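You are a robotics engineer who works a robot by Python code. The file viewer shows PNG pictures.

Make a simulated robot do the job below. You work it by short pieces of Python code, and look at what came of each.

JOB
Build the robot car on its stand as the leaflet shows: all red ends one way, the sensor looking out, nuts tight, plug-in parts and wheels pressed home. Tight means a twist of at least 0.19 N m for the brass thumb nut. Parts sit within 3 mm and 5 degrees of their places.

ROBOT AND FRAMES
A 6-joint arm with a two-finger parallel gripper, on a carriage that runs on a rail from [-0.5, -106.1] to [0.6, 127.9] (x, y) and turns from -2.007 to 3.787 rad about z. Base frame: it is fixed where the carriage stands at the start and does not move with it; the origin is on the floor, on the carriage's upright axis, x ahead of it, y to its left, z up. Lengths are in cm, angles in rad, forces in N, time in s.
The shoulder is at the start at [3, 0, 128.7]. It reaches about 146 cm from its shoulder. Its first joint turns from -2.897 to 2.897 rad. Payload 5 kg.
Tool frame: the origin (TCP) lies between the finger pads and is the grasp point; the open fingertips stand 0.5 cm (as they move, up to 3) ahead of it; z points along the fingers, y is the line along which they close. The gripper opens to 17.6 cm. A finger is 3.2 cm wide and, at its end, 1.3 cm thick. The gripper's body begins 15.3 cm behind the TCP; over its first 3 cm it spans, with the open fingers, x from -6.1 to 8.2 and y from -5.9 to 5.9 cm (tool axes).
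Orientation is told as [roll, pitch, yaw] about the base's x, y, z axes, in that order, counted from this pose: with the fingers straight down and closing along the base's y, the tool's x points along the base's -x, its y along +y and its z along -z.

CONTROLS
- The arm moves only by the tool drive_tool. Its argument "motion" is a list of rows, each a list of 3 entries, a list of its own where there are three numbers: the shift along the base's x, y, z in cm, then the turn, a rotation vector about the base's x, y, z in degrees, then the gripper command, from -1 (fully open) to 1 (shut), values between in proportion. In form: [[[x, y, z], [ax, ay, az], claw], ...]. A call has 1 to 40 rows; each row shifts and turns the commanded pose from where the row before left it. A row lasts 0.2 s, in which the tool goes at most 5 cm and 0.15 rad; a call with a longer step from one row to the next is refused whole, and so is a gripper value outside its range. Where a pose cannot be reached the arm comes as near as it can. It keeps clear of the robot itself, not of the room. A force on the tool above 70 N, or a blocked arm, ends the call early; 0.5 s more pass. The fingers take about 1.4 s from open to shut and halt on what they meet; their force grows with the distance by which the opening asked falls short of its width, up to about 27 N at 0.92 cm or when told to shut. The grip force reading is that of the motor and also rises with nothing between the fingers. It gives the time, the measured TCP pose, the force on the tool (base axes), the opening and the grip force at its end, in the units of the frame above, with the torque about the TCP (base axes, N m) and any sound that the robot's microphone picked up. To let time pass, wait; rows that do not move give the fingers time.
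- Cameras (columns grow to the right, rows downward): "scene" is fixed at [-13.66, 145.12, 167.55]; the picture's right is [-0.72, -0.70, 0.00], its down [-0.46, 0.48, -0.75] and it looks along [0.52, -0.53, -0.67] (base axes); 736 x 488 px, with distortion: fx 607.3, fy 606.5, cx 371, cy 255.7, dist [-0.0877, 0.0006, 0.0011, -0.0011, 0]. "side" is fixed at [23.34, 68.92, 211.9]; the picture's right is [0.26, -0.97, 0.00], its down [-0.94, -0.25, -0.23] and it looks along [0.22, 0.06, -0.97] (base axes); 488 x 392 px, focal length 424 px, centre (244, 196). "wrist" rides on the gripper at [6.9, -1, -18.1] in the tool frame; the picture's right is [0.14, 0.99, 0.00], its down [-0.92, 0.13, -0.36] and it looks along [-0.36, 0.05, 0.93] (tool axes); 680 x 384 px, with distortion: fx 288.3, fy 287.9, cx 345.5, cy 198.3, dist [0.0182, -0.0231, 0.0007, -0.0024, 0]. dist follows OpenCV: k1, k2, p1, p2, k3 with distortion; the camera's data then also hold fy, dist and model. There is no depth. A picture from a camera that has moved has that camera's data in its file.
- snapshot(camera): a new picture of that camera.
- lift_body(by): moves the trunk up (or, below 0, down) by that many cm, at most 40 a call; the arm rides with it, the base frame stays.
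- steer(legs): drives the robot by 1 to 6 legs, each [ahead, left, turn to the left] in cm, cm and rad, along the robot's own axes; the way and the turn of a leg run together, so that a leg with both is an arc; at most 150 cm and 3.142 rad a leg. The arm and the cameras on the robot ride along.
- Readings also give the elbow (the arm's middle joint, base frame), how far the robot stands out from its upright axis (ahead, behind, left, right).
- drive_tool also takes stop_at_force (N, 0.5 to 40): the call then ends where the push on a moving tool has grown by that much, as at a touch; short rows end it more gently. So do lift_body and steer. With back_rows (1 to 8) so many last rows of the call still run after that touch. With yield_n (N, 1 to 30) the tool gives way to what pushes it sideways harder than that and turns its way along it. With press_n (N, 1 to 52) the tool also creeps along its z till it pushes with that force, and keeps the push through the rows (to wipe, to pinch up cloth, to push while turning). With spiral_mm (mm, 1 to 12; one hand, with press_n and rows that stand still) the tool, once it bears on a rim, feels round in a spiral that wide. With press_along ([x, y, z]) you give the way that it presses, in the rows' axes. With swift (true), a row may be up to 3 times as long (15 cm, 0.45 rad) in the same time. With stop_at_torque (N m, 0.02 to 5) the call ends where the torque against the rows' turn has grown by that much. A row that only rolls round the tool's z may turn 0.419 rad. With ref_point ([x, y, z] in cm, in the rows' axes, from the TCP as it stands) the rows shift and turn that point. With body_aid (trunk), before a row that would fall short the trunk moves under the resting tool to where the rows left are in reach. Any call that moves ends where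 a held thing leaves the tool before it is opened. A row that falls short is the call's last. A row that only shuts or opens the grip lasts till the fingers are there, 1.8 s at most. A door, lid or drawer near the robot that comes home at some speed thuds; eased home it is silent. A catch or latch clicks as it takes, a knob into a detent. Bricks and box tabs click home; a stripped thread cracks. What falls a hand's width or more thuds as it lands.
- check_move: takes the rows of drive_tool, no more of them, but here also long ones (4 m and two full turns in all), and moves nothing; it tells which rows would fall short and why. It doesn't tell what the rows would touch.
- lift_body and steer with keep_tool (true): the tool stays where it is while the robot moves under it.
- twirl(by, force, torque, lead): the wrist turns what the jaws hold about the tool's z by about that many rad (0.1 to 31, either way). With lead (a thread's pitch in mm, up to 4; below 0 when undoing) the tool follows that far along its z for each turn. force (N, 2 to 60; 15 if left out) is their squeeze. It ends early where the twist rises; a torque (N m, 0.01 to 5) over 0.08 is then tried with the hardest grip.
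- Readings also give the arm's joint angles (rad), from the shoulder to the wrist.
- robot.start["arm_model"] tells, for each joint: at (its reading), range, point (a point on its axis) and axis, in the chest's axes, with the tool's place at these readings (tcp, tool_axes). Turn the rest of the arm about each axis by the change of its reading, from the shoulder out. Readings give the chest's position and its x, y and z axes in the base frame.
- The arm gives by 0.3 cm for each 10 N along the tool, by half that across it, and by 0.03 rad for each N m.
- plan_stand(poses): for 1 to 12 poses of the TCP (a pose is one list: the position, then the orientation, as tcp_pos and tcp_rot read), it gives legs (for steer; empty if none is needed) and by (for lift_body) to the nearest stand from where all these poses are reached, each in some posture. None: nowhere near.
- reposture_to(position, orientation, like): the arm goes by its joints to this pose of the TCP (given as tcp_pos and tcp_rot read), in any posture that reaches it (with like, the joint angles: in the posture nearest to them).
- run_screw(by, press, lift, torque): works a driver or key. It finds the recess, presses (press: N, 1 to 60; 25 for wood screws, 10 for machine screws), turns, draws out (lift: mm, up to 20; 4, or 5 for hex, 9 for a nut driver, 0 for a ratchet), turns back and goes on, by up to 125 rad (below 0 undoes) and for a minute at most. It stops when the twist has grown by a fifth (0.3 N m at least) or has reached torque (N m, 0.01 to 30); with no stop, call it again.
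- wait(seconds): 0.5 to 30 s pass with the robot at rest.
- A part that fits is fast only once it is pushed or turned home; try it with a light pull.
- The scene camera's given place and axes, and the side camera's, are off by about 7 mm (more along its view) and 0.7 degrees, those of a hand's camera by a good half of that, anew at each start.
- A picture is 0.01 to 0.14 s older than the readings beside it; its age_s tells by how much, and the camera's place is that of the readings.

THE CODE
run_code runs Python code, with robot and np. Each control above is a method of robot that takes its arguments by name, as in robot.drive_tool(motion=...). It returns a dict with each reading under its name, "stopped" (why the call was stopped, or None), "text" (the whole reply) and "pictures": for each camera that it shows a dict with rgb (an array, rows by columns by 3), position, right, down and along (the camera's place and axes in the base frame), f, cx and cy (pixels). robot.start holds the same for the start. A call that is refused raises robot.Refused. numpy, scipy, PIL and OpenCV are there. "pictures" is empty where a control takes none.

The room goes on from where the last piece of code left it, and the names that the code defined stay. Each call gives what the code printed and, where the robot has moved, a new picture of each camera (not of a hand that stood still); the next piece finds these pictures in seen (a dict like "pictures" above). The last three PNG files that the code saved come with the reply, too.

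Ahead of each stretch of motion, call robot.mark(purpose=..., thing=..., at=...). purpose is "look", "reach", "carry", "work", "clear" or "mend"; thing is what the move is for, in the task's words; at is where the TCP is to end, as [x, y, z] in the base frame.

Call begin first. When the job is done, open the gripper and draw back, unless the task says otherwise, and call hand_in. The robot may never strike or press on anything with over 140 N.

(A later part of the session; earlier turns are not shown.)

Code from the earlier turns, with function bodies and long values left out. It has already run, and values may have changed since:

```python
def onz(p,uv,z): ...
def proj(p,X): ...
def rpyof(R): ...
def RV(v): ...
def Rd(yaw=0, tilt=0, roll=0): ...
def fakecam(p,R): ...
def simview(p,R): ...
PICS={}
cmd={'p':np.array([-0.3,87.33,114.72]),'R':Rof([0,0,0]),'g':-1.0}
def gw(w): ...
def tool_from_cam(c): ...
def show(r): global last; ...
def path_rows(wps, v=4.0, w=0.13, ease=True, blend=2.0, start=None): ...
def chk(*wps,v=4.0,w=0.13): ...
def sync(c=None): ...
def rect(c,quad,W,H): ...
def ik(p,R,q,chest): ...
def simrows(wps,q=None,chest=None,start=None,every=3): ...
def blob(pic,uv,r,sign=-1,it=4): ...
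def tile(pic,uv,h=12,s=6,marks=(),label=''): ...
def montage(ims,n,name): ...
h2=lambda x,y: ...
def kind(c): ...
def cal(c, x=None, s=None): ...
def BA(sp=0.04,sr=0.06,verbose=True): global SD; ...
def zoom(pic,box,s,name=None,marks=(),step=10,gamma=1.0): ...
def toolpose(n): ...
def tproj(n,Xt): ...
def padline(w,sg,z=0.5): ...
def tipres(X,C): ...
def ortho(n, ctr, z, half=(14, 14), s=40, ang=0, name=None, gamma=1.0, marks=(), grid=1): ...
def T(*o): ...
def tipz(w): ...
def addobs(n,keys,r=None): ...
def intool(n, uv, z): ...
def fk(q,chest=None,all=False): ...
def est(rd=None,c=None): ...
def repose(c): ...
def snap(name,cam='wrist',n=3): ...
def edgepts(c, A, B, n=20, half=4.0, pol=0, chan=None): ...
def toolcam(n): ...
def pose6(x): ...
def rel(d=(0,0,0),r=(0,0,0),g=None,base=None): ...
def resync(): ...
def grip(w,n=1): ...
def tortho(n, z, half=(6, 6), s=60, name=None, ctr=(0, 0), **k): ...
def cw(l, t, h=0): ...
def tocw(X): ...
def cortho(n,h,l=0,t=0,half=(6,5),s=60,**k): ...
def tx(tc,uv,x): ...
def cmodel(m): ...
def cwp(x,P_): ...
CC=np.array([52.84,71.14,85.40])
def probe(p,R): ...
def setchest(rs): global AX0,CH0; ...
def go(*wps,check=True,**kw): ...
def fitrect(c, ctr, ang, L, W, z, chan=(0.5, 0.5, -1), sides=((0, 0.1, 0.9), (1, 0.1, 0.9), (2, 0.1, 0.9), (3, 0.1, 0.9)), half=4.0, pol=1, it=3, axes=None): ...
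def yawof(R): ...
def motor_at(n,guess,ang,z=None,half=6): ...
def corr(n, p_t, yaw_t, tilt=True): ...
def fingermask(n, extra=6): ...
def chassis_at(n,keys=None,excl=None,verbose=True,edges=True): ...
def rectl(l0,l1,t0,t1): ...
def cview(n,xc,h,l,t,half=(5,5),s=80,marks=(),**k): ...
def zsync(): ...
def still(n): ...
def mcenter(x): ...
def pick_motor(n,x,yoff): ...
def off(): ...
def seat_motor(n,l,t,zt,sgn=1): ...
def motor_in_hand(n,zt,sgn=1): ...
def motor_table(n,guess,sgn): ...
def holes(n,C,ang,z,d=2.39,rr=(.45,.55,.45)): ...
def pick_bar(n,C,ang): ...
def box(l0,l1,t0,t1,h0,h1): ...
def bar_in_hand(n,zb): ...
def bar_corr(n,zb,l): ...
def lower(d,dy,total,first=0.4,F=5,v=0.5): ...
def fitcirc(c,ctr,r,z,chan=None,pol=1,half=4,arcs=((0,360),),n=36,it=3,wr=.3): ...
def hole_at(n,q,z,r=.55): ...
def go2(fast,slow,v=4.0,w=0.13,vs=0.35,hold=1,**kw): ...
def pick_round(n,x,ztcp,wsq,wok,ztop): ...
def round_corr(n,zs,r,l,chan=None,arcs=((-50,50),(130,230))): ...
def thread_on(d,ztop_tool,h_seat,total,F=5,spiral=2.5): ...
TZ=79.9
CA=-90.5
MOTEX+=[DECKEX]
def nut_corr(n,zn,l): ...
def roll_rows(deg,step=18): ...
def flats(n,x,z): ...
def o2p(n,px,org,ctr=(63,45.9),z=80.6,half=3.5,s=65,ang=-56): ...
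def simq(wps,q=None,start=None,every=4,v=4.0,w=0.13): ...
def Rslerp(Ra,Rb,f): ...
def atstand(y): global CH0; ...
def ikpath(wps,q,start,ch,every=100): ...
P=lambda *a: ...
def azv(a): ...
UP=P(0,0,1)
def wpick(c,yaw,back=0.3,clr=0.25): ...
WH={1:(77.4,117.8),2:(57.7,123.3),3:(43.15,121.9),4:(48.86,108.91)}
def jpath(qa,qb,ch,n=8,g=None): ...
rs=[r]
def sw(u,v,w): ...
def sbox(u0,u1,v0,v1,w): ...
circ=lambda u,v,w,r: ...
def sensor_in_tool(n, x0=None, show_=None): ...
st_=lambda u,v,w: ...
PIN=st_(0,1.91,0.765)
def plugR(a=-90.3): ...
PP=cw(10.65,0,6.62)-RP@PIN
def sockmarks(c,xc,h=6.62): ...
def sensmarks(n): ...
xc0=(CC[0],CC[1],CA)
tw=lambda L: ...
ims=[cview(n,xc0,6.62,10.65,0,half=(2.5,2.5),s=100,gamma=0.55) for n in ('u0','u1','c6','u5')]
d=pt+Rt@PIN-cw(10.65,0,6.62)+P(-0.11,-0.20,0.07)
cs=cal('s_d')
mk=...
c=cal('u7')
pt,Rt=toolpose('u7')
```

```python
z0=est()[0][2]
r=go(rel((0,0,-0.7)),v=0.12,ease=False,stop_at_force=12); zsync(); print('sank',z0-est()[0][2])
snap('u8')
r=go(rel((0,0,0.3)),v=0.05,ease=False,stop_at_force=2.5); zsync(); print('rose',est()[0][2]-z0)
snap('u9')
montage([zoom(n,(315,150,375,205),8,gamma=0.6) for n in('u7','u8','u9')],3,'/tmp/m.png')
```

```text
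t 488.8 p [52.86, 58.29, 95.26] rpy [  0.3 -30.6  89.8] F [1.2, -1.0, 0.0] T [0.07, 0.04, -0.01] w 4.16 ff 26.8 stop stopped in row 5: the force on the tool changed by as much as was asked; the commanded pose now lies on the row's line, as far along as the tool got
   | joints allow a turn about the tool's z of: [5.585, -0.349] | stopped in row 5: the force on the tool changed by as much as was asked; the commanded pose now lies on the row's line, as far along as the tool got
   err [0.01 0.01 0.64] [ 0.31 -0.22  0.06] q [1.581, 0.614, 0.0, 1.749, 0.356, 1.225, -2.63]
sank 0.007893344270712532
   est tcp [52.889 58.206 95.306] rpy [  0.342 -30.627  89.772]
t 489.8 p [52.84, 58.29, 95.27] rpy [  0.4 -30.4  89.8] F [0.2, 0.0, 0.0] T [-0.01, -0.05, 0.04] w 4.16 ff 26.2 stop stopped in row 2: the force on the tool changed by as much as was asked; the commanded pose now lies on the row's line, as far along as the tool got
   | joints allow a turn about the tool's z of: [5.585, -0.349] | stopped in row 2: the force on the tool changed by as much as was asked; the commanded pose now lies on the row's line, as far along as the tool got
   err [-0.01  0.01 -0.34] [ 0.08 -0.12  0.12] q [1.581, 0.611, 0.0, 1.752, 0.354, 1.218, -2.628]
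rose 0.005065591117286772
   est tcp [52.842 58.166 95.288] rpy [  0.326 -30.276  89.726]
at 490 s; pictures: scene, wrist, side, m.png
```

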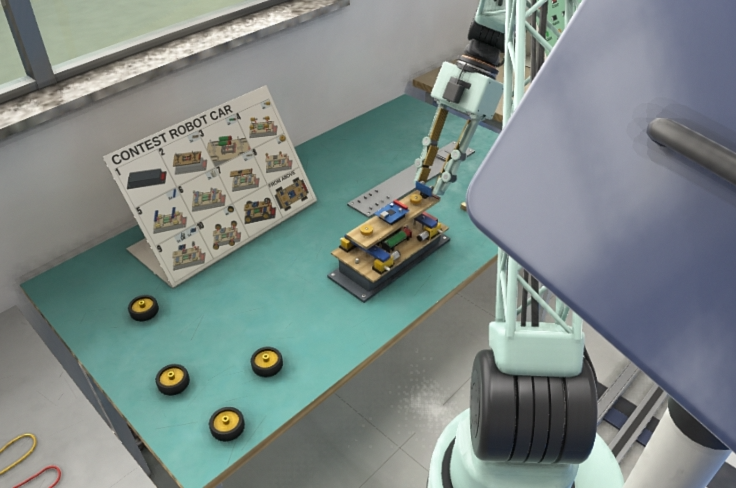

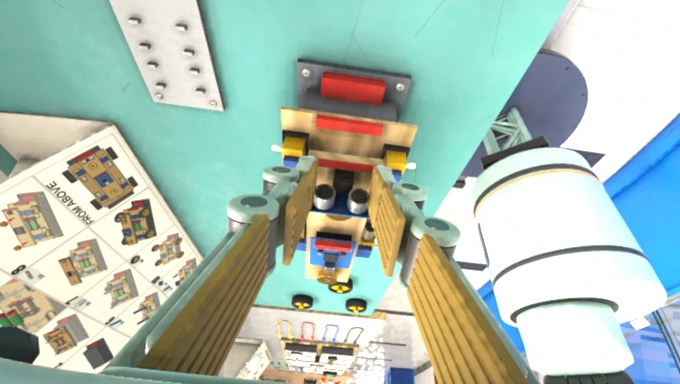

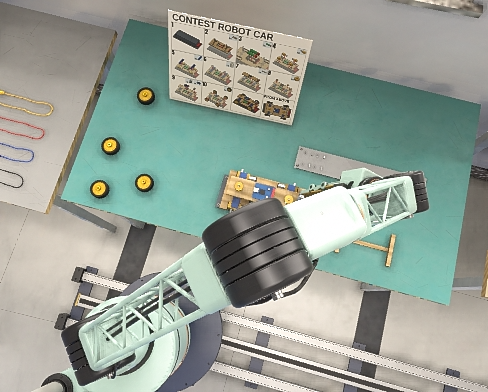

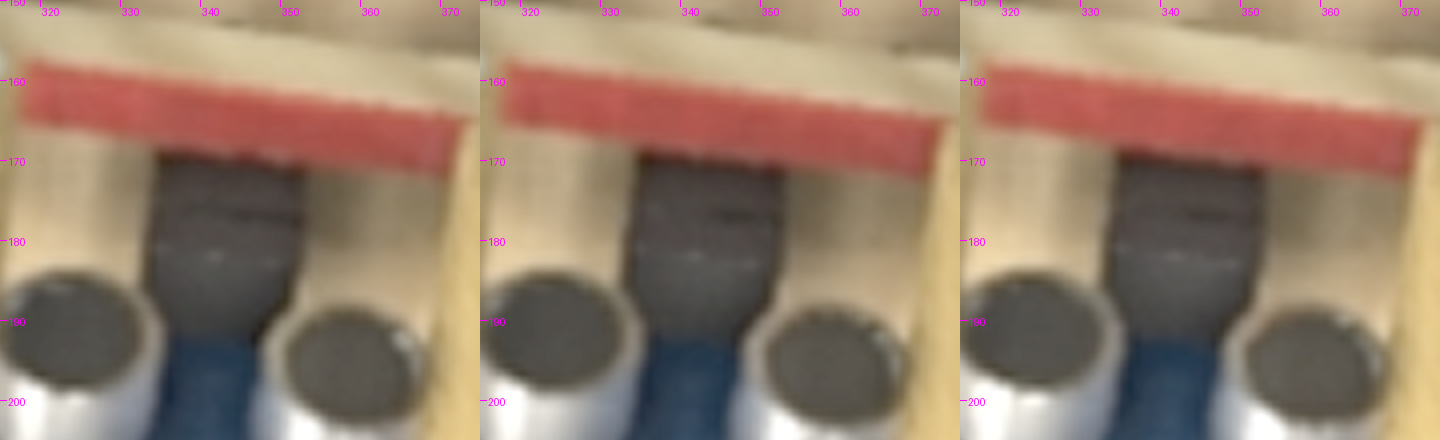

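```python
robot.mark(purpose='clear',thing='sensor',at=[52.85,56.2,99.5])
grip(5.6)
pp,Rp=wpick(WH[2],90,0.2,0.35); print(pp)
robot.mark(purpose='reach',thing='wheel',at=list(np.round(pp,2)))
W=[(cmd['p']-4.5*cmd['R'][:,2],None,None),((54,66,104),Rd(90,20),gw(7)),((57,112,99),Rd(90,-35),gw(7.6)),(pp-4.0*Rp[:,2]+1.0*UP,Rp,None)]
simq(W,every=6)
go(*W,v=4.5,hold=1); rs.append(last)
snap('w0')
zoom('w0',(280,110,420,250),7,'/tmp/z.png')
```

```text
t 490.6 p [52.73, 58.27, 95.19] rpy [  0.3 -30.4  89.8] F [-0.4, -0.2, -0.6] T [-0.02, 0.03, 0.01] w 5.58 ff 0.0 stop None
   | mean force: [0.3, -0.52, -0.14] | joints allow a turn about the tool's z of: [5.585, -0.349]
[ 57.7   124.433  83.446]
0 [52.9 57.4 96.9] [ 1.59  0.6   1.72  0.34  1.26 -2.62]  
6 [ 54.6  75.1 103. ] [ 1.25  0.29  2.04  0.18  0.91 -2.21]  
12 [ 56.1  98.7 100.4] [ 0.54  0.26  2.2  -0.46  0.8  -1.05]  
18 [ 57.4 120.2  92.7] [ 0.07  0.59  1.99 -0.61  1.12 -0.49]  
21 [ 57.7 127.3  87.3] [-0.03  0.73  1.87 -0.59  1.2  -0.42]  
max joint step 0.22
t 495.3 p [57.69, 126.79, 87.33] rpy [ 0.1 45.3 90.1] F [-0.1, 0.1, -1.3] T [0.0, 0.0, 0.03] w 7.54 ff 0.1 stop None
   | joints allow a turn about the tool's z of: [3.316, -2.443]
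   err [-0.01 -0.47  0.06] [-0.32  0.08  0.05] q [-0.024, 0.737, 0.0, 1.871, -0.595, 1.204, -0.415]
   est tcp [ 57.812 126.856  87.308] rpy [ 0.146 45.345 90.09 ]
at 495 s; pictures: scene, wrist, side, z.png
```

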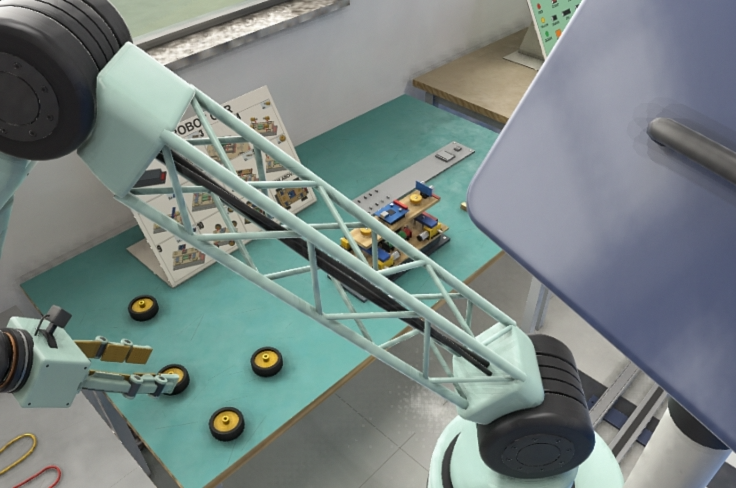

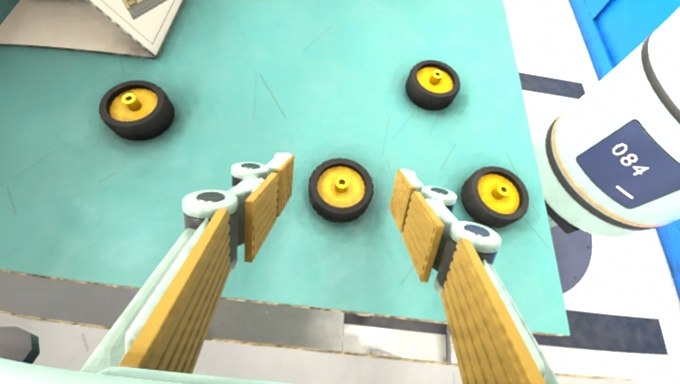

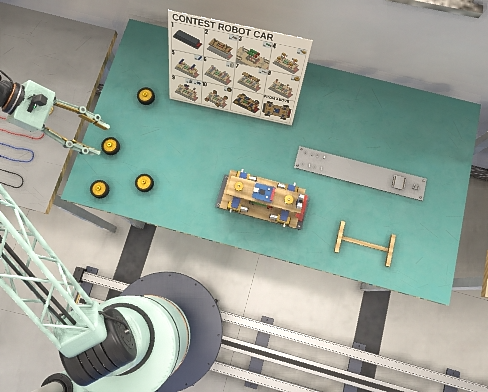

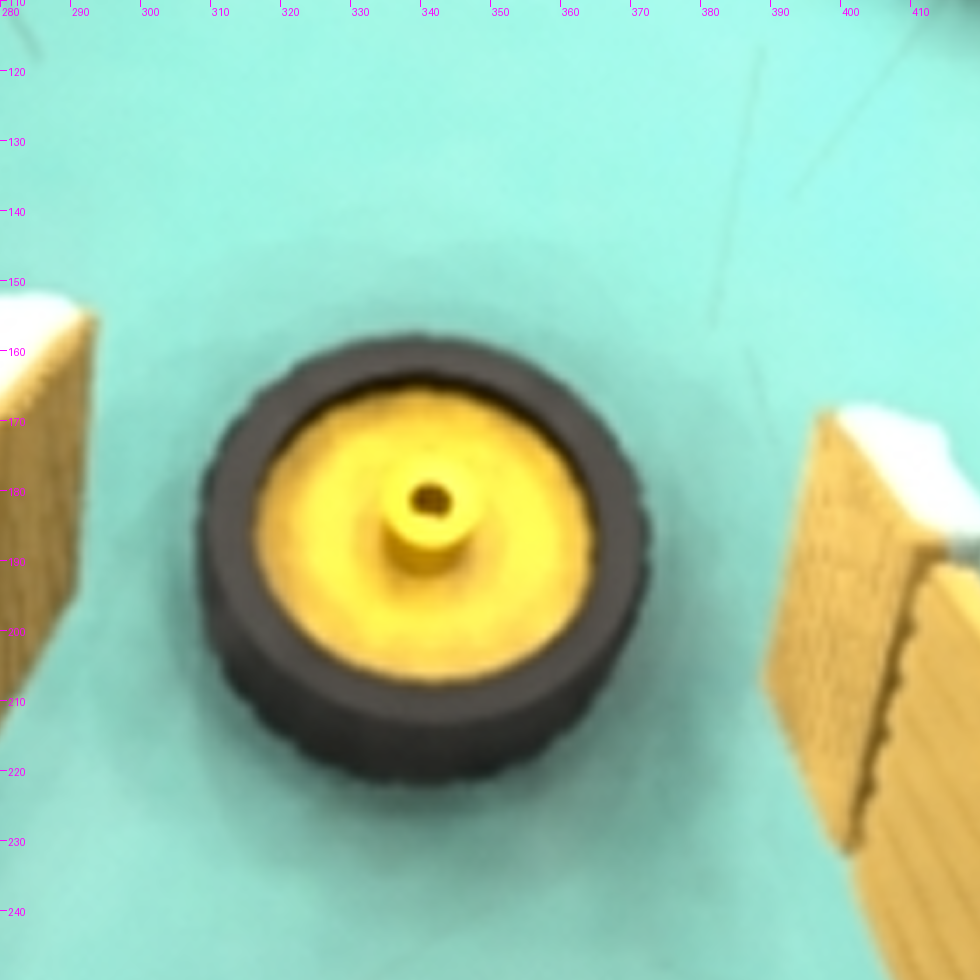

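```python
def circ3(C,A,r,an):
    # circle about axis A through C; angle 0 toward e1
    A=A/np.linalg.norm(A); e1=np.cross(A,[0.3,0.5,0.81]) if abs(A[2])<0.7 else np.cross(A,[0,1,0]); e1/=np.linalg.norm(e1); e2=np.cross(A,e1)
    return C+r*(np.outer(np.cos(an),e1)+np.outer(np.sin(an),e2))
def flat_wheel(n,g,name=None,Rw=2.8,Ww=2.1):
    c=cal(n); m=fingermask(n); v=c['position'][:2]-np.array(g); a0=np.degrees(np.arctan2(v[1],v[0]))
    out=[]
    xt,r1,p1=fitcirc(c,g,Rw,TZ+Ww,chan=(0,-1,0),half=5,arcs=((a0+95,a0+265),),n=60,wr=0.3)
    xb,r2,p2=fitcirc(c,g,Rw,TZ,chan=(0,-1,0),half=5,arcs=((a0-70,a0+70),),n=60,wr=0.01)
    xi,r3,p3=fitcirc(c,xt[:2],2.1,TZ+Ww,chan=(1,0,-1),half=4,arcs=((a0-80,a0+80),),n=60,wr=0.3)
    print('   top',xt,r1,'bottom',xb,r2,'rim',xi,r3)
    if name:
        u=proj(c,[*g,TZ+1])[0]; zoom(n,(u[0]-55,u[1]-55,u[0]+55,u[1]+55),8,name,marks=[(proj(c,p),col) for p,col in((p1,'red'),(p2,'blue'),(p3,'red'))])
    return xt,xb,xi
xt,xb,xi=flat_wheel('w0',WH[2],'/tmp/z.png')
c=cal('w0')
for z in (82.4,82.6,82.8): print(z,fitcirc(c,onz(c,(341.5,181.3),z)[:2],0.25,z,chan=(-1,0,0),half=2)[:2])
for k,uv in ((1,(130.5,99)),(4,(437.5,76)),(3,(503,189))): print(k,onz(c,blob(PICS['w0'],uv,2.5),82.6))
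```

```text
top [ 57.817 123.489   2.841] 0.16 bottom [ 57.807 123.389   2.801] 0.34 rim [ 57.801 123.378   2.151] 0.13
82.4 (array([ 57.811, 123.285,   0.226]), 0.19)
82.6 (array([ 57.818, 123.387,   0.223]), 0.18)
82.8 (array([ 57.825, 123.491,   0.221]), 0.18)
1 [ 77.677 117.83   82.6  ]
4 [ 48.906 108.875  82.6  ]
3 [ 43.201 121.971  82.6  ]
at 495 s; pictures: z.png
```

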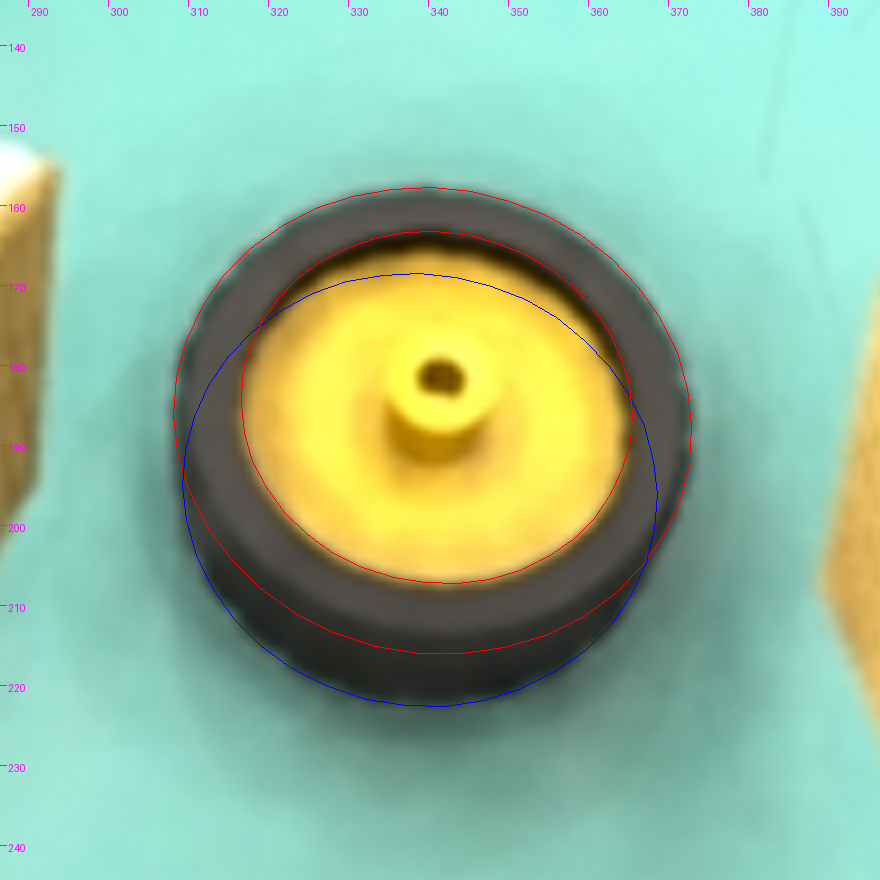

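```python
WH[1]=(77.6,117.83); WH[4]=(48.88,108.89); WH[3]=(43.18,121.95)
pp,Rp=wpick((57.81,123.39),90,0.2,0.4)
p,R=corr('w0',pp,Rp)
go((p+P(0,-0.2,0)*0,R,gw(7.0)),v=1.5,hold=1,stop_at_force=6); rs.append(last)
snap('w1')
xt,xb,xi=flat_wheel('w1',(57.81,123.39),'/tmp/z.png')
pt,Rt=toolpose('w1'); print('apex',pt+Rt@P(-1.6,0,2.92)-P(xi[0],xi[1],TZ))
```

```text
t 498.0 p [57.57, 124.98, 83.42] rpy [ 0.2 44.6 89.9] F [-0.2, -0.2, -0.1] T [0.05, -0.03, 0.03] w 7.02 ff 0.0 stop None
   | joints allow a turn about the tool's z of: [3.316, -2.618]
   err [-0.13  0.05 -0.04] [ 0.02  0.22 -0.24] q [-0.003, 0.768, 0.0, 1.915, -0.623, 1.126, -0.379]
   est tcp [ 57.628 124.965  83.517] rpy [ 0.158 44.672 89.953]
   top [ 57.833 123.521   2.831] 0.22 bottom [ 57.819 123.441   2.801] 0.43 rim [ 57.823 123.424   2.149] 0.14
apex [-0.204  0.625  0.415]
at 498 s; pictures: scene, wrist, side, z.png
```

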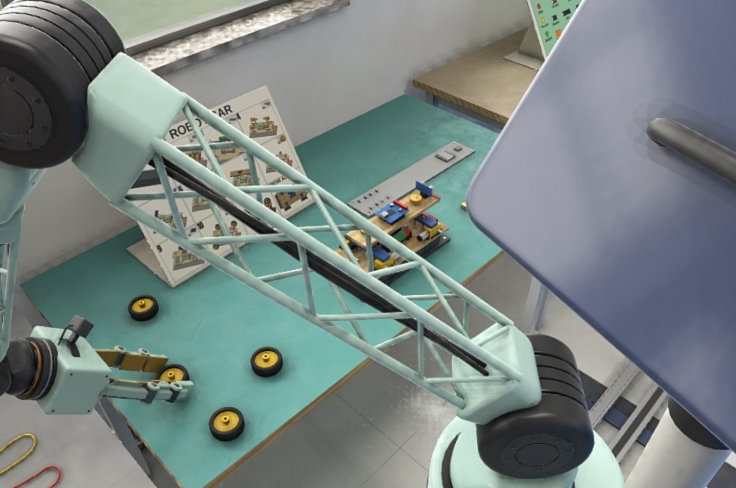

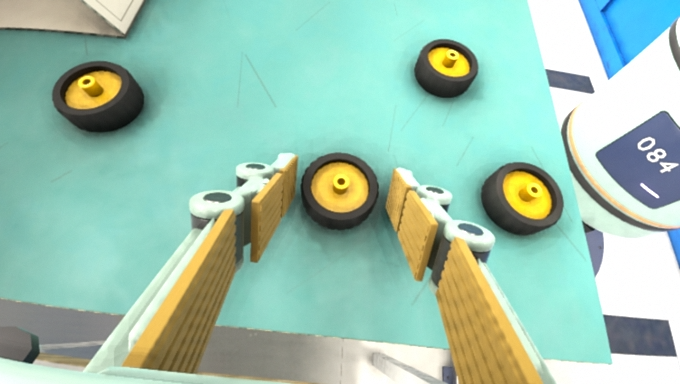

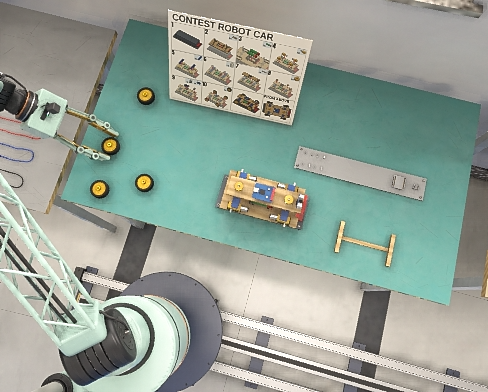

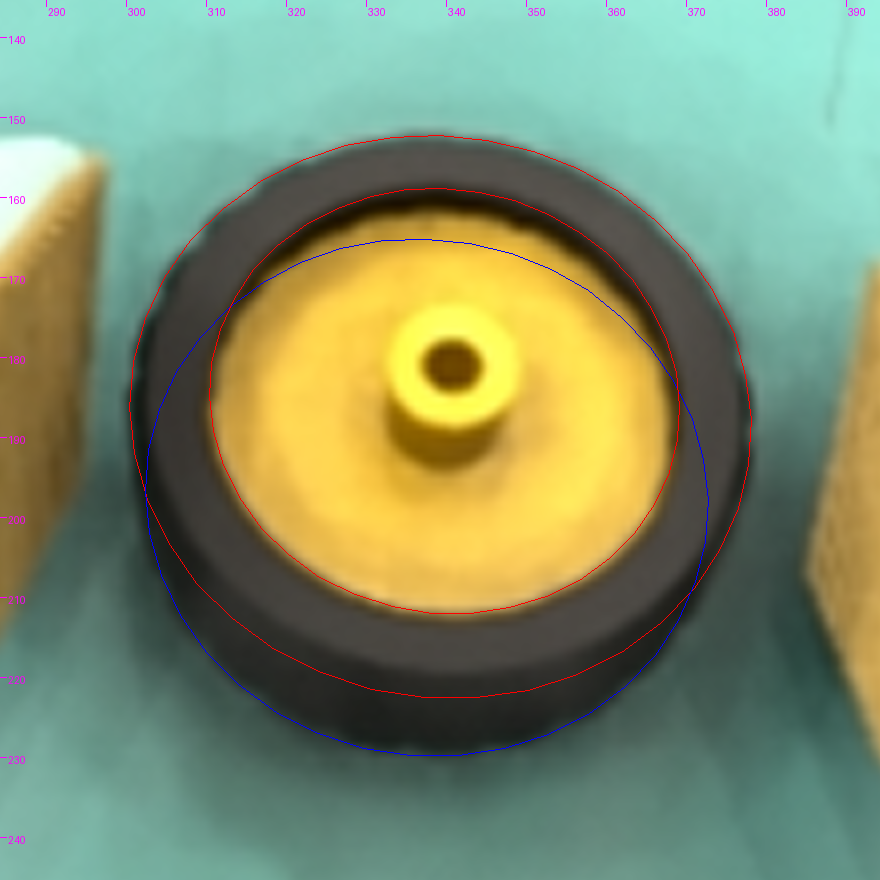

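```python
go(rel((0.14,-0.38,-0.06),g=gw(6.3)),v=0.25,ease=False)
grip(4.4); rs.append(last)
snap('w2')
c=cal('w2'); xi,r3,p3=fitcirc(c,(57.8,123.4),2.15,TZ+2.1,chan=(1,0,-1),half=4,arcs=((10,170),),n=60,wr=0.3); print(xi,r3)
pt,Rt=toolpose('w2'); print('apex',pt+Rt@P(-1.6,0,2.92)-P(xi[0],xi[1],TZ))
WC=Rt.T@(P(xi[0],xi[1],TZ+1.05)-pt); WA=Rt.T@UP; print('wheel centre / axis in tool',WC,WA)
def standpose(spot,yaw,WC,WA,dz=0):
    tilt=np.degrees(np.arctan2(WA[2],WA[0]))  # hub level
    R=Rd(yaw,-tilt if False else 45); 
    best=min(np.arange(40,50,0.05),key=lambda t:abs((Rd(yaw,t)@WA)[2])); R=Rd(yaw,best)
    return P(spot[0],spot[1],TZ+2.83+dz)-R@WC,R,best
ps,Rs_,tl=standpose((60,112),90,WC,WA); print(ps,tl,'low corner',(ps+Rs_@P(1.6,0,2.92))[2]-TZ,'cam',ps+Rs_@P(6.9,-1,-18.1))
W=[(cmd['p']+P(0,0,3),None,None),((59,117,88.5),Rd(90,0),None),(ps+P(0,0,2.5),Rs_,None),(ps+P(0,0,0.7),Rs_,None)]
simq(W,every=3)
```

```text
t 498.9 p [57.6, 124.57, 83.53] rpy [ 0.2 44.6 89.9] F [0.3, 0.1, -0.4] T [0.03, 0.0, 0.01] w 6.31 ff 0.1 stop None
   | joints allow a turn about the tool's z of: [3.316, -2.618]
   err [-0.24  0.02  0.13] [ 0.02  0.22 -0.24] q [0.002, 0.766, 0.0, 1.918, -0.627, 1.122, -0.38]
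t 499.5 p [57.6, 124.56, 83.53] rpy [ 0.2 44.6 89.9] F [0.5, 0.3, 0.4] T [-0.01, 0.02, 0.0] w 5.7 ff 26.8 stop None
   | mean force: [-0.16, -0.09, 0.01] | joints allow a turn about the tool's z of: [3.316, -2.618]
   est tcp [ 57.761 124.577  83.56 ] rpy [ 0.125 44.642 89.942]
[ 57.74  123.377   2.154] 0.15
apex [0.014 0.286 0.458]
wheel centre / axis in tool [-0.98   0.014  2.7  ] [ 0.703  0.002 -0.712]
[ 60.014 109.39   83.93 ] 45.349999999999696 low corner 0.8395223734897428 cam [61.014 91.665 91.741]
0 [ 57.8 124.5  85.2] [ 0.    0.74  1.92 -0.62  1.14 -0.39]  
3 [ 58.3 121.5  87.3] [ 0.14  0.58  2.05 -0.52  0.85 -0.58]  
6 [ 58.9 117.7  88.3] [ 0.37  0.45  2.17 -0.14  0.55 -1.1 ]  
9 [ 59.4 114.1  87.7] [ 0.65  0.46  2.24  0.66  0.51 -2.09]  
12 [ 59.9 110.4  86.7] [ 0.91  0.58  2.25  1.06  0.8  -2.7 ]  
14 [ 60.  109.4  84.6] [ 0.96  0.65  2.24  1.11  0.88 -2.83]  
max joint step 0.35
at 500 s; pictures: scene, wrist, side
```

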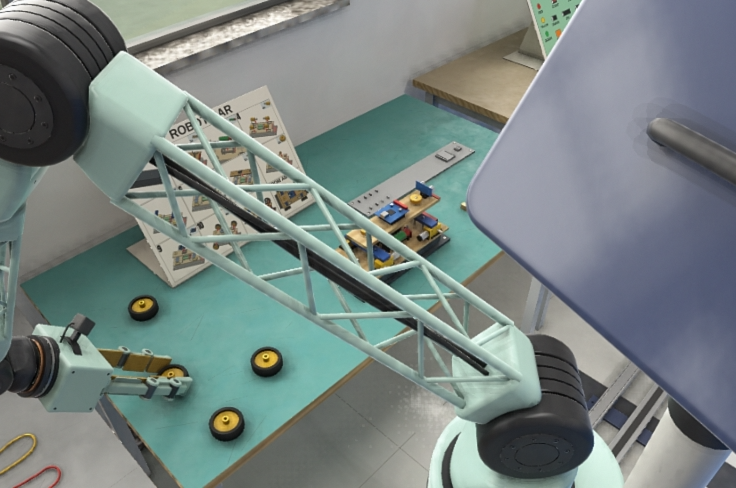

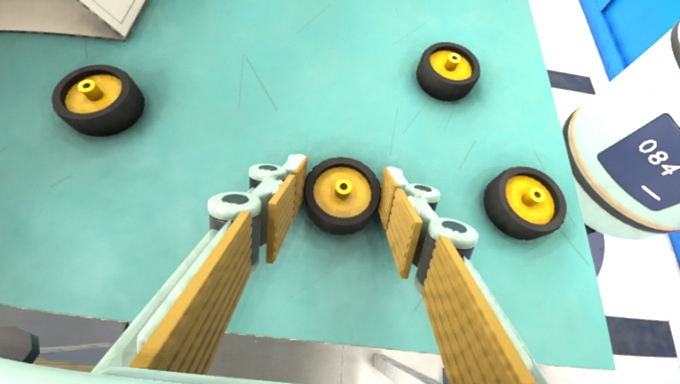

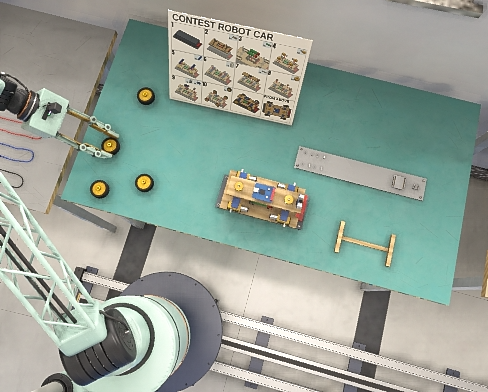

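```python
robot.mark(purpose='carry',thing='wheel',at=list(np.round(ps,2)))
go(*W,w=0.10); rs.append(last)
r=go((ps+P(0,0,-0.6),Rs_,None),v=0.3,ease=False,stop_at_force=3); zsync(); rs.append(last)
snap('w3')
pt,Rt=toolpose('w3'); print('wheel centre',pt+Rt@WC,'axis',Rt@WA)
zoom('w3',(280,120,410,260),7,'/tmp/z.png')
```

```text
t 503.8 p [59.85, 109.27, 84.77] rpy [  0.1 -45.4  89.8] F [0.0, -0.8, -0.6] T [0.04, -0.02, -0.01] w 5.7 ff 26.5 stop None
   | joints allow a turn about the tool's z of: [5.76, -0.175]
   err [-0.16 -0.12  0.14] [ 0.09  0.08 -0.08] q [0.965, 0.653, 0.0, 2.241, 1.11, 0.88, -2.824]
t 505.3 p [59.67, 109.39, 84.02] rpy [  0.  -45.3  89.9] F [0.5, 0.1, 1.2] T [0.01, -0.02, -0.01] w 5.7 ff 26.5 stop stopped in row 5: the force on the tool changed by as much as was asked; the commanded pose now lies on the row's line, as far along as the tool got
   | joints allow a turn about the tool's z of: [5.76, -0.175] | stopped in row 5: the force on the tool changed by as much as was asked; the commanded pose now lies on the row's line, as far along as the tool got
   err [-0.34 -0.    0.69] [-0.09  0.   -0.1 ] q [0.965, 0.665, 0.0, 2.244, 1.124, 0.869, -2.845]
   est tcp [ 59.848 109.303  83.979] rpy [  0.028 -45.264  89.868]
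wheel centre [ 59.839 111.911  82.775] axis [-0.004 -1.     0.002]
at 505 s; pictures: scene, wrist, side, z.png
```

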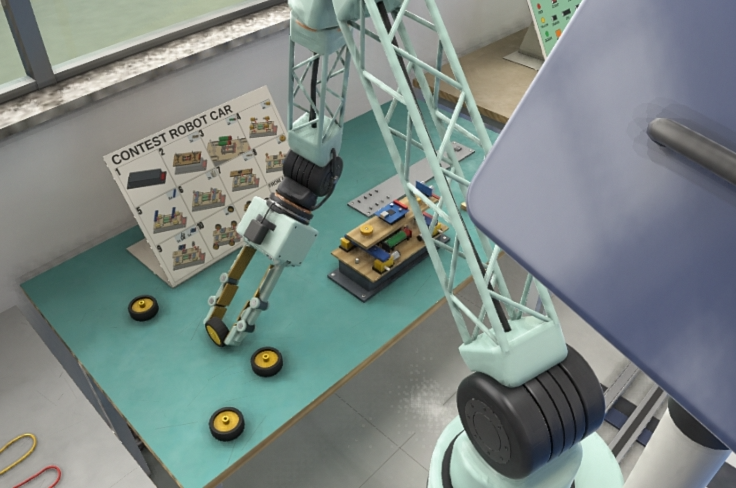

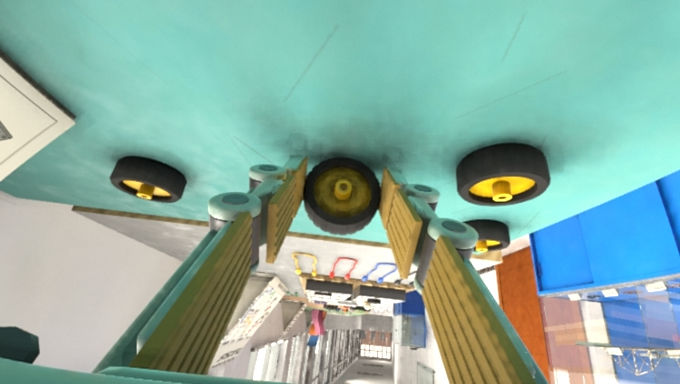

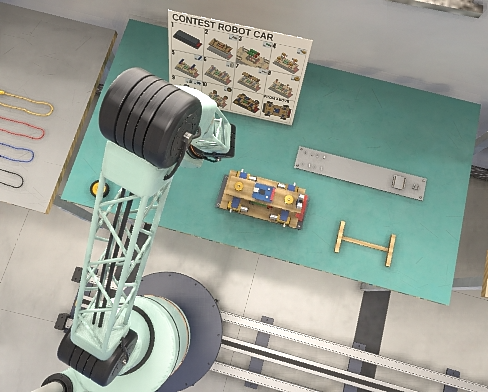

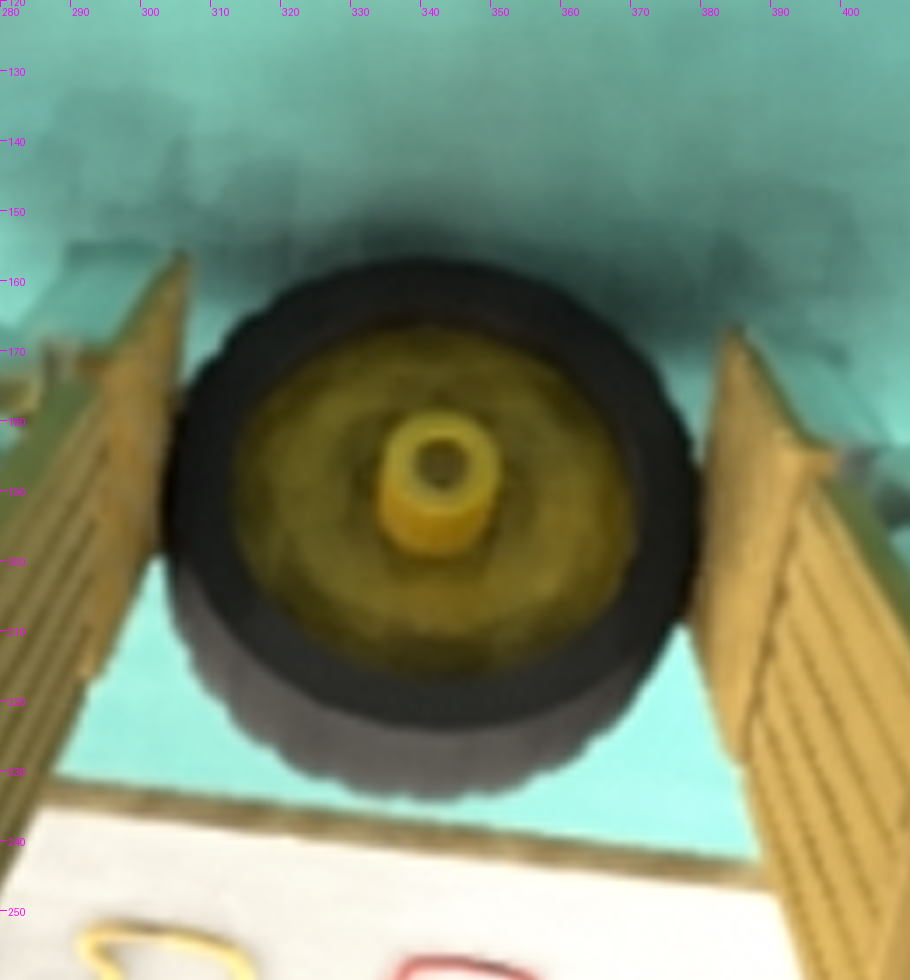

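```python
wc=pt+Rt@WC
Rv=Rd(90,0); pv=wc-Rv@P(0.7,0,1.0); print(pv)
robot.mark(purpose='reach',thing='wheel',at=list(np.round(pv,2)))
grip(7.0)
go(((cmd['p']+pv)/2+P(0,0,0.2),Rd(90,22),None),(pv,Rv,None),w=0.10,hold=1); rs.append(last)
snap('w4')
zoom('w4',(280,120,410,260),7,'/tmp/z.png',gamma=0.7)
pt,Rt=toolpose('w4'); print(Rt.T@(wc-pt))
```

```text
[ 59.839 112.611  83.775]
t 505.8 p [59.84, 109.41, 83.94] rpy [  0.1 -45.3  89.9] F [0.3, 0.0, -0.3] T [-0.01, 0.0, -0.04] w 7.01 ff 0.2 stop None
   | mean force: [-0.34, -0.26, 0.24] | joints allow a turn about the tool's z of: [5.76, -0.175]
t 508.2 p [59.68, 112.7, 83.72] rpy [ 0.   0.1 89.9] F [-0.6, 0.3, -0.5] T [-0.01, -0.03, 0.01] w 7.01 ff 0.0 stop None
   | joints allow a turn about the tool's z of: [4.363, -1.571]
   err [-0.16  0.09 -0.06] [-0.06  0.   -0.1 ] q [0.499, 0.504, 0.0, 2.224, 0.002, 0.412, -1.351]
   est tcp [ 59.706 112.71   83.845] rpy [-0.051 -0.054 89.865]
[ 0.8   -0.134  1.069]
at 508 s; pictures: scene, wrist, side, z.png
```

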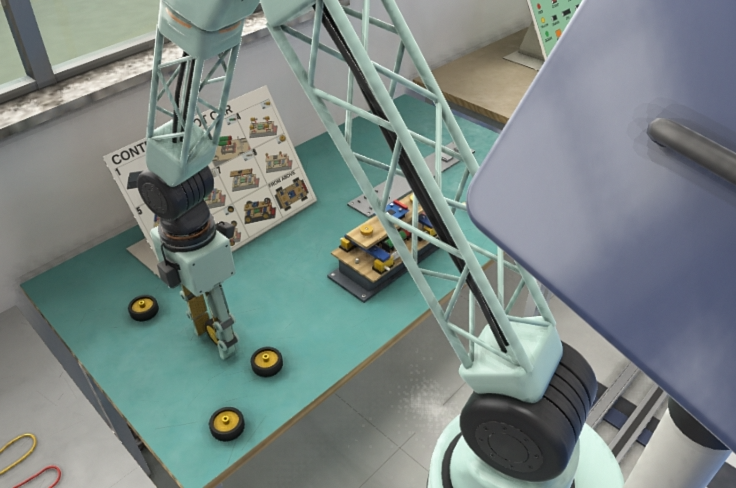

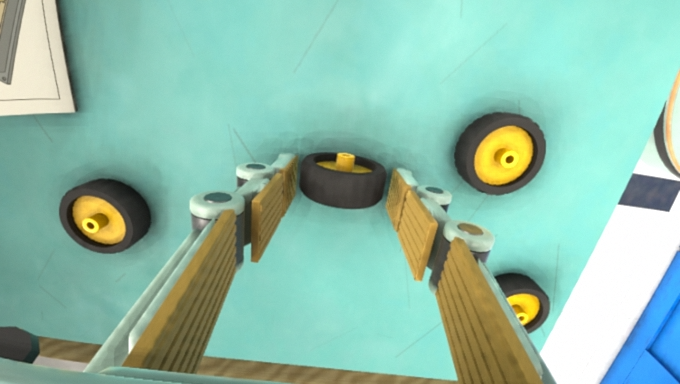

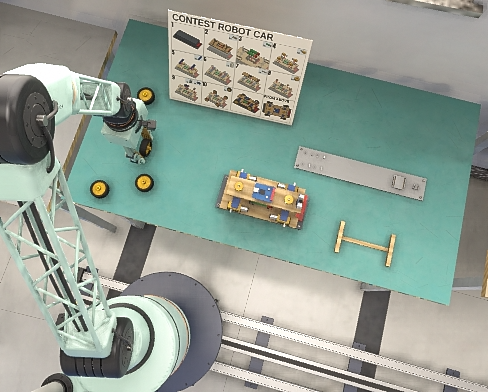

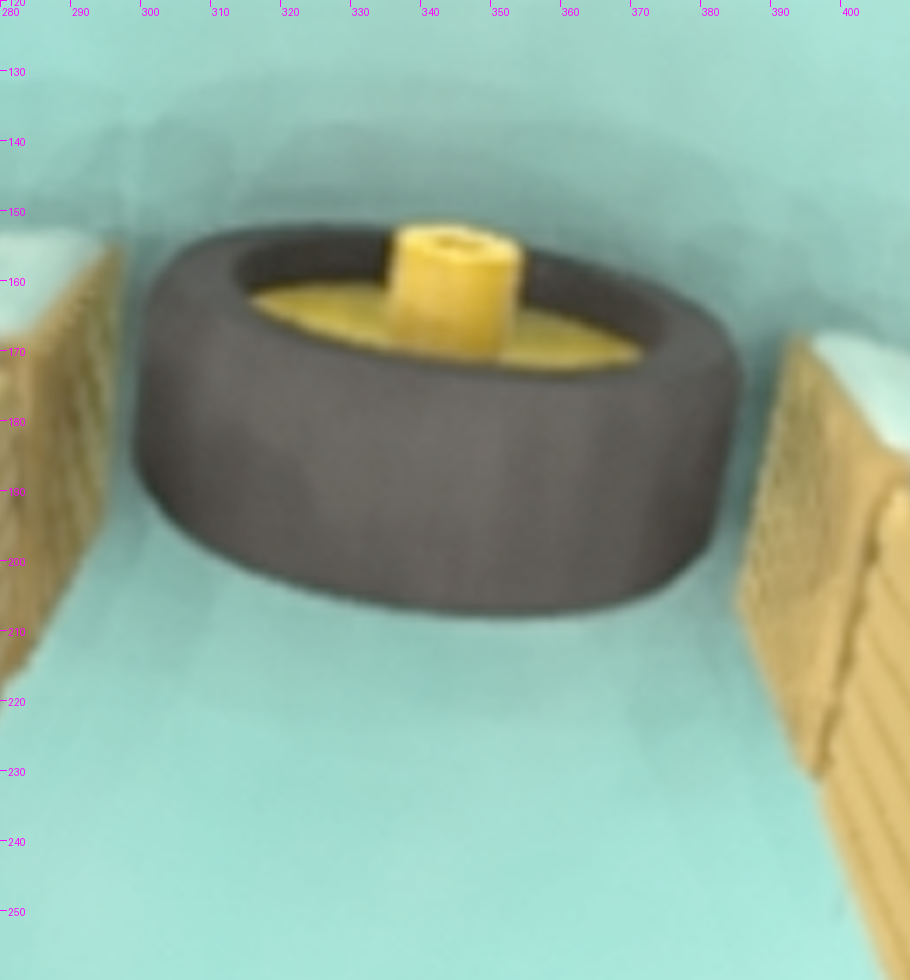

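```python
grip(4.4); rs.append(last)
snap('w5',n=4)
def wmodel(x):
    # x: centre of the tyre's inner face (tool frame), turn about tool y and z (deg)
    Rm=RV([0,x[3],x[4]]); return np.array(x[:3]),Rm
def wpts(x,a,r,an):
    C,Rm=wmodel(x); an=np.radians(np.atleast_1d(an)); return C+np.c_[np.full(len(an),a),r*np.sin(an),-r*np.cos(an)]@Rm.T   # angle 0 = top
def wmarks(n,x,hub=0.6,rh=0.63):
    tc=toolcam(n); A=np.arange(0,361,6)
    return [(proj(tc,wpts(x,0,2.15,A)),'red'),(proj(tc,wpts(x,hub,rh,A)),'blue'),(proj(tc,wpts(x,hub,.27,A)),'blue'),(proj(tc,wpts(x,-0.15,2.85,A)),'cyan'),(proj(tc,wpts(x,-1.95,2.85,np.arange(-100,101,5))),'cyan')]
x0=np.array([1.85,0,1.07,0,0])
zoom('w5',(290,140,400,220),10,'/tmp/z.png',gamma=0.7,marks=wmarks('w5',x0))
zoom('w5',(320,140,370,180),20,'/tmp/z1.png',gamma=1.0)
```

```text
t 508.9 p [59.69, 112.71, 83.71] rpy [-0.1  0.1 89.9] F [0.8, 0.0, 0.3] T [-0.02, 0.01, 0.0] w 5.64 ff 26.2 stop None
   | mean force: [0.01, 0.24, -0.17] | joints allow a turn about the tool's z of: [4.363, -1.571]
   est tcp [ 59.711 112.688  83.827] rpy [-0.112 -0.006 89.854]
at 509 s; pictures: scene, wrist, side, z.png, z1.png
```

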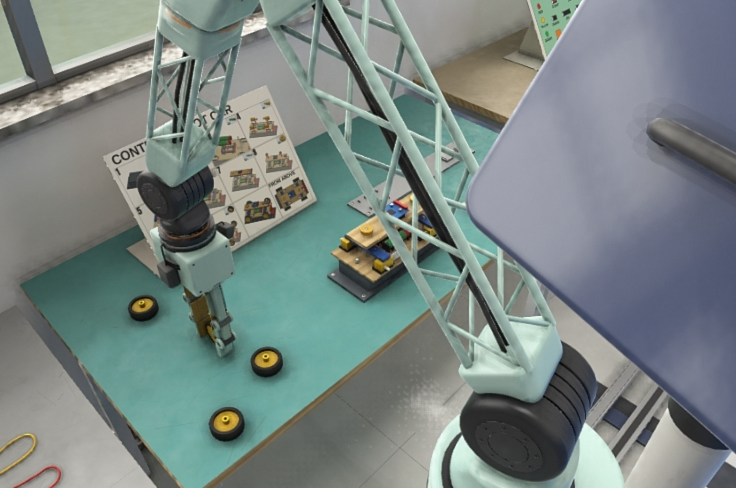

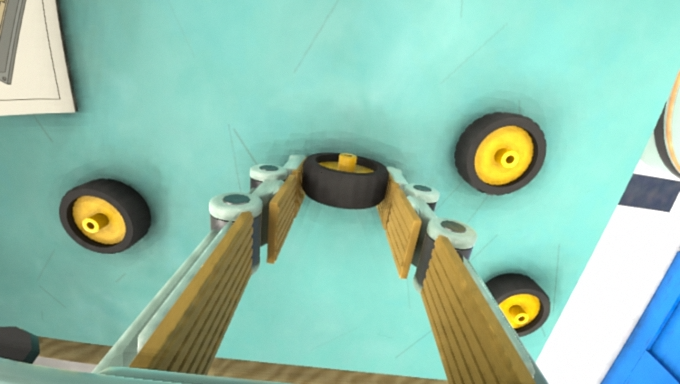

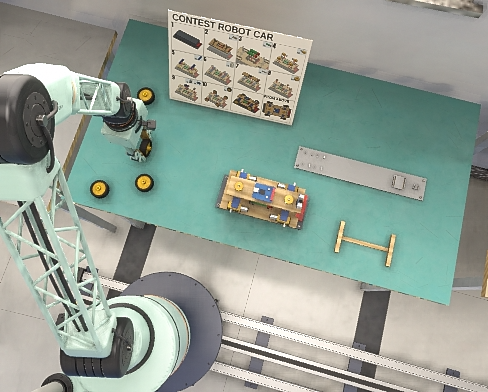

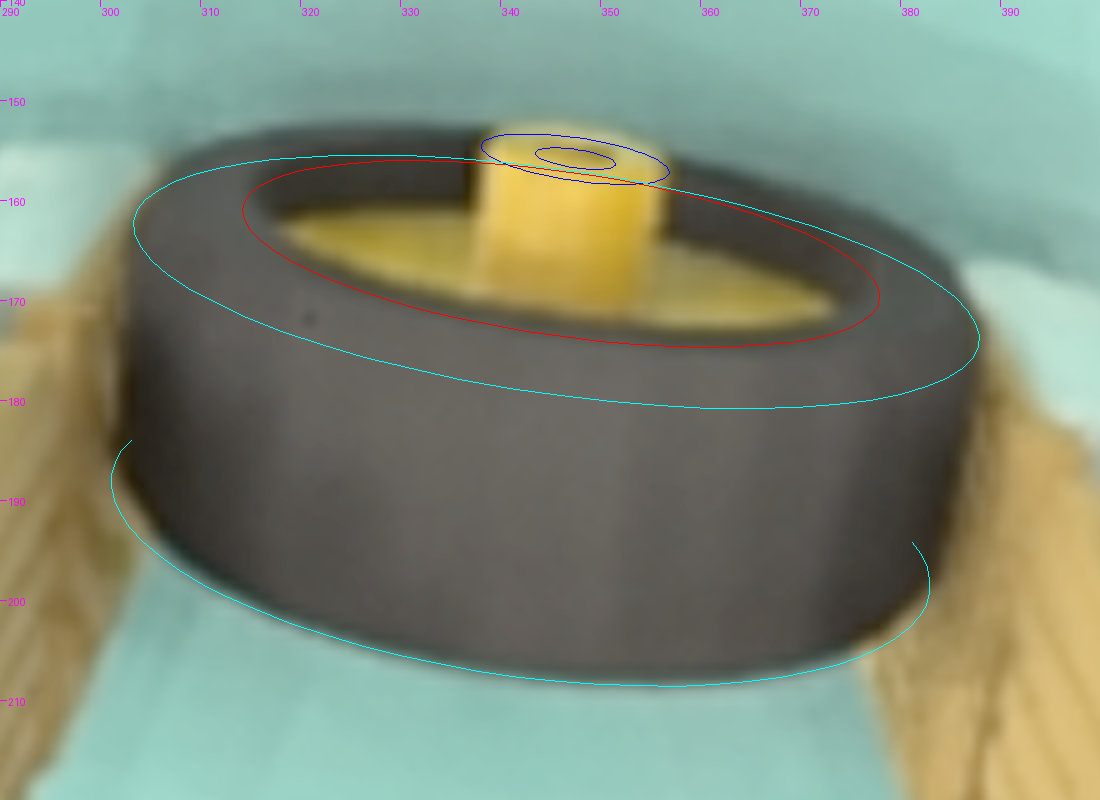

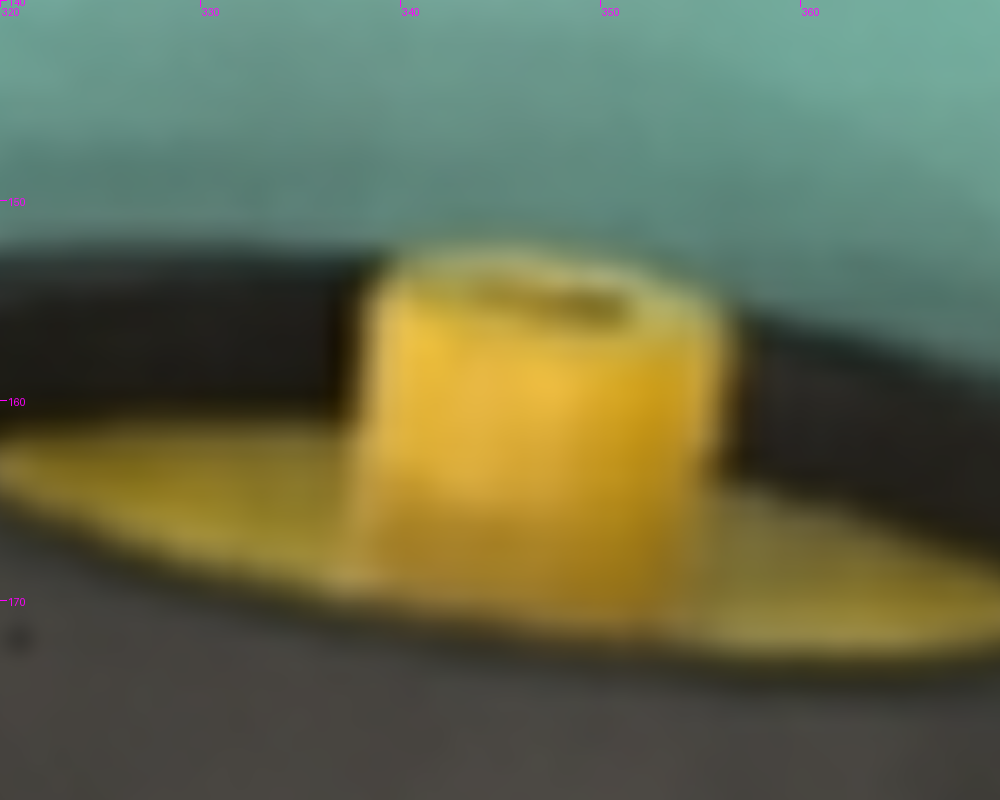

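```python
setchest(rs)
HUB=P(2.5,0,1.07)
def wplace(l,sg,t,xc=None,h=1.1):
    xc=(CC[0],CC[1],-90.3) if xc is None else xc
    R=Rd(xc[2]+90 if sg>0 else xc[2]-90); return cwp(xc,[l,sg*t,h])[0]-R@HUB,R
ph,Rh=wplace(-8.45,1,7.45); print(ph)
robot.mark(purpose='carry',thing='wheel',at=list(np.round(wplace(-8.45,1,6.1)[0],2)))
W=[(cmd['p']+P(0,-0.5,4),None,None),((63.5,92,91),Rd(25),None),(ph+P(1.2,2,1.5),Rh,None),(ph,Rh,None)]
simq(W,every=4)
go(*W,v=3.5,hold=2); rs.append(last)
snap('w6',n=4)
xc=chassis_at('w6',keys=[],excl=MOTEX)
cview('w6',xc,1.1,-8.45,6.5,half=(4.5,4.5),s=110,name='/tmp/o.png')
```

```text
[62.834 79.538 87.57 ]
0 [ 59.8 112.4  85.5] [ 0.51  0.48  2.21 -0.    0.45 -1.36]  
4 [ 61.1 105.1  88.9] [ 0.63  0.43  2.19 -0.    0.52 -1.09]  
8 [62.7 96.3 90.3] [ 0.78  0.43  2.15 -0.    0.57 -0.74]  
12 [63.8 86.  89.9] [ 0.94  0.46  2.1  -0.    0.59 -0.41]  
15 [62.8 79.5 87.6] [ 1.05  0.5   2.09 -0.    0.55 -0.32]  
max joint step 0.09
t 512.6 p [62.5, 79.6, 87.43] rpy [-0.2  0.1 -0.2] F [-1.4, -0.5, 0.0] T [-0.01, -0.05, 0.0] w 5.64 ff 26.4 stop None
   | mean force: [0.02, -0.67, -0.86] | joints allow a turn about the tool's z of: [3.316, -2.618]
   err [-0.33  0.06 -0.14] [-0.17  0.12  0.13] q [1.047, 0.499, 0.0, 2.098, -0.003, 0.545, -0.323]
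   est tcp [62.6   79.567 87.473] rpy [-0.132  0.064 -0.187]
   chassis [ 52.831  71.19  -90.058] [] 14 rms 0.06
at 513 s; pictures: scene, wrist, side, o.png
```

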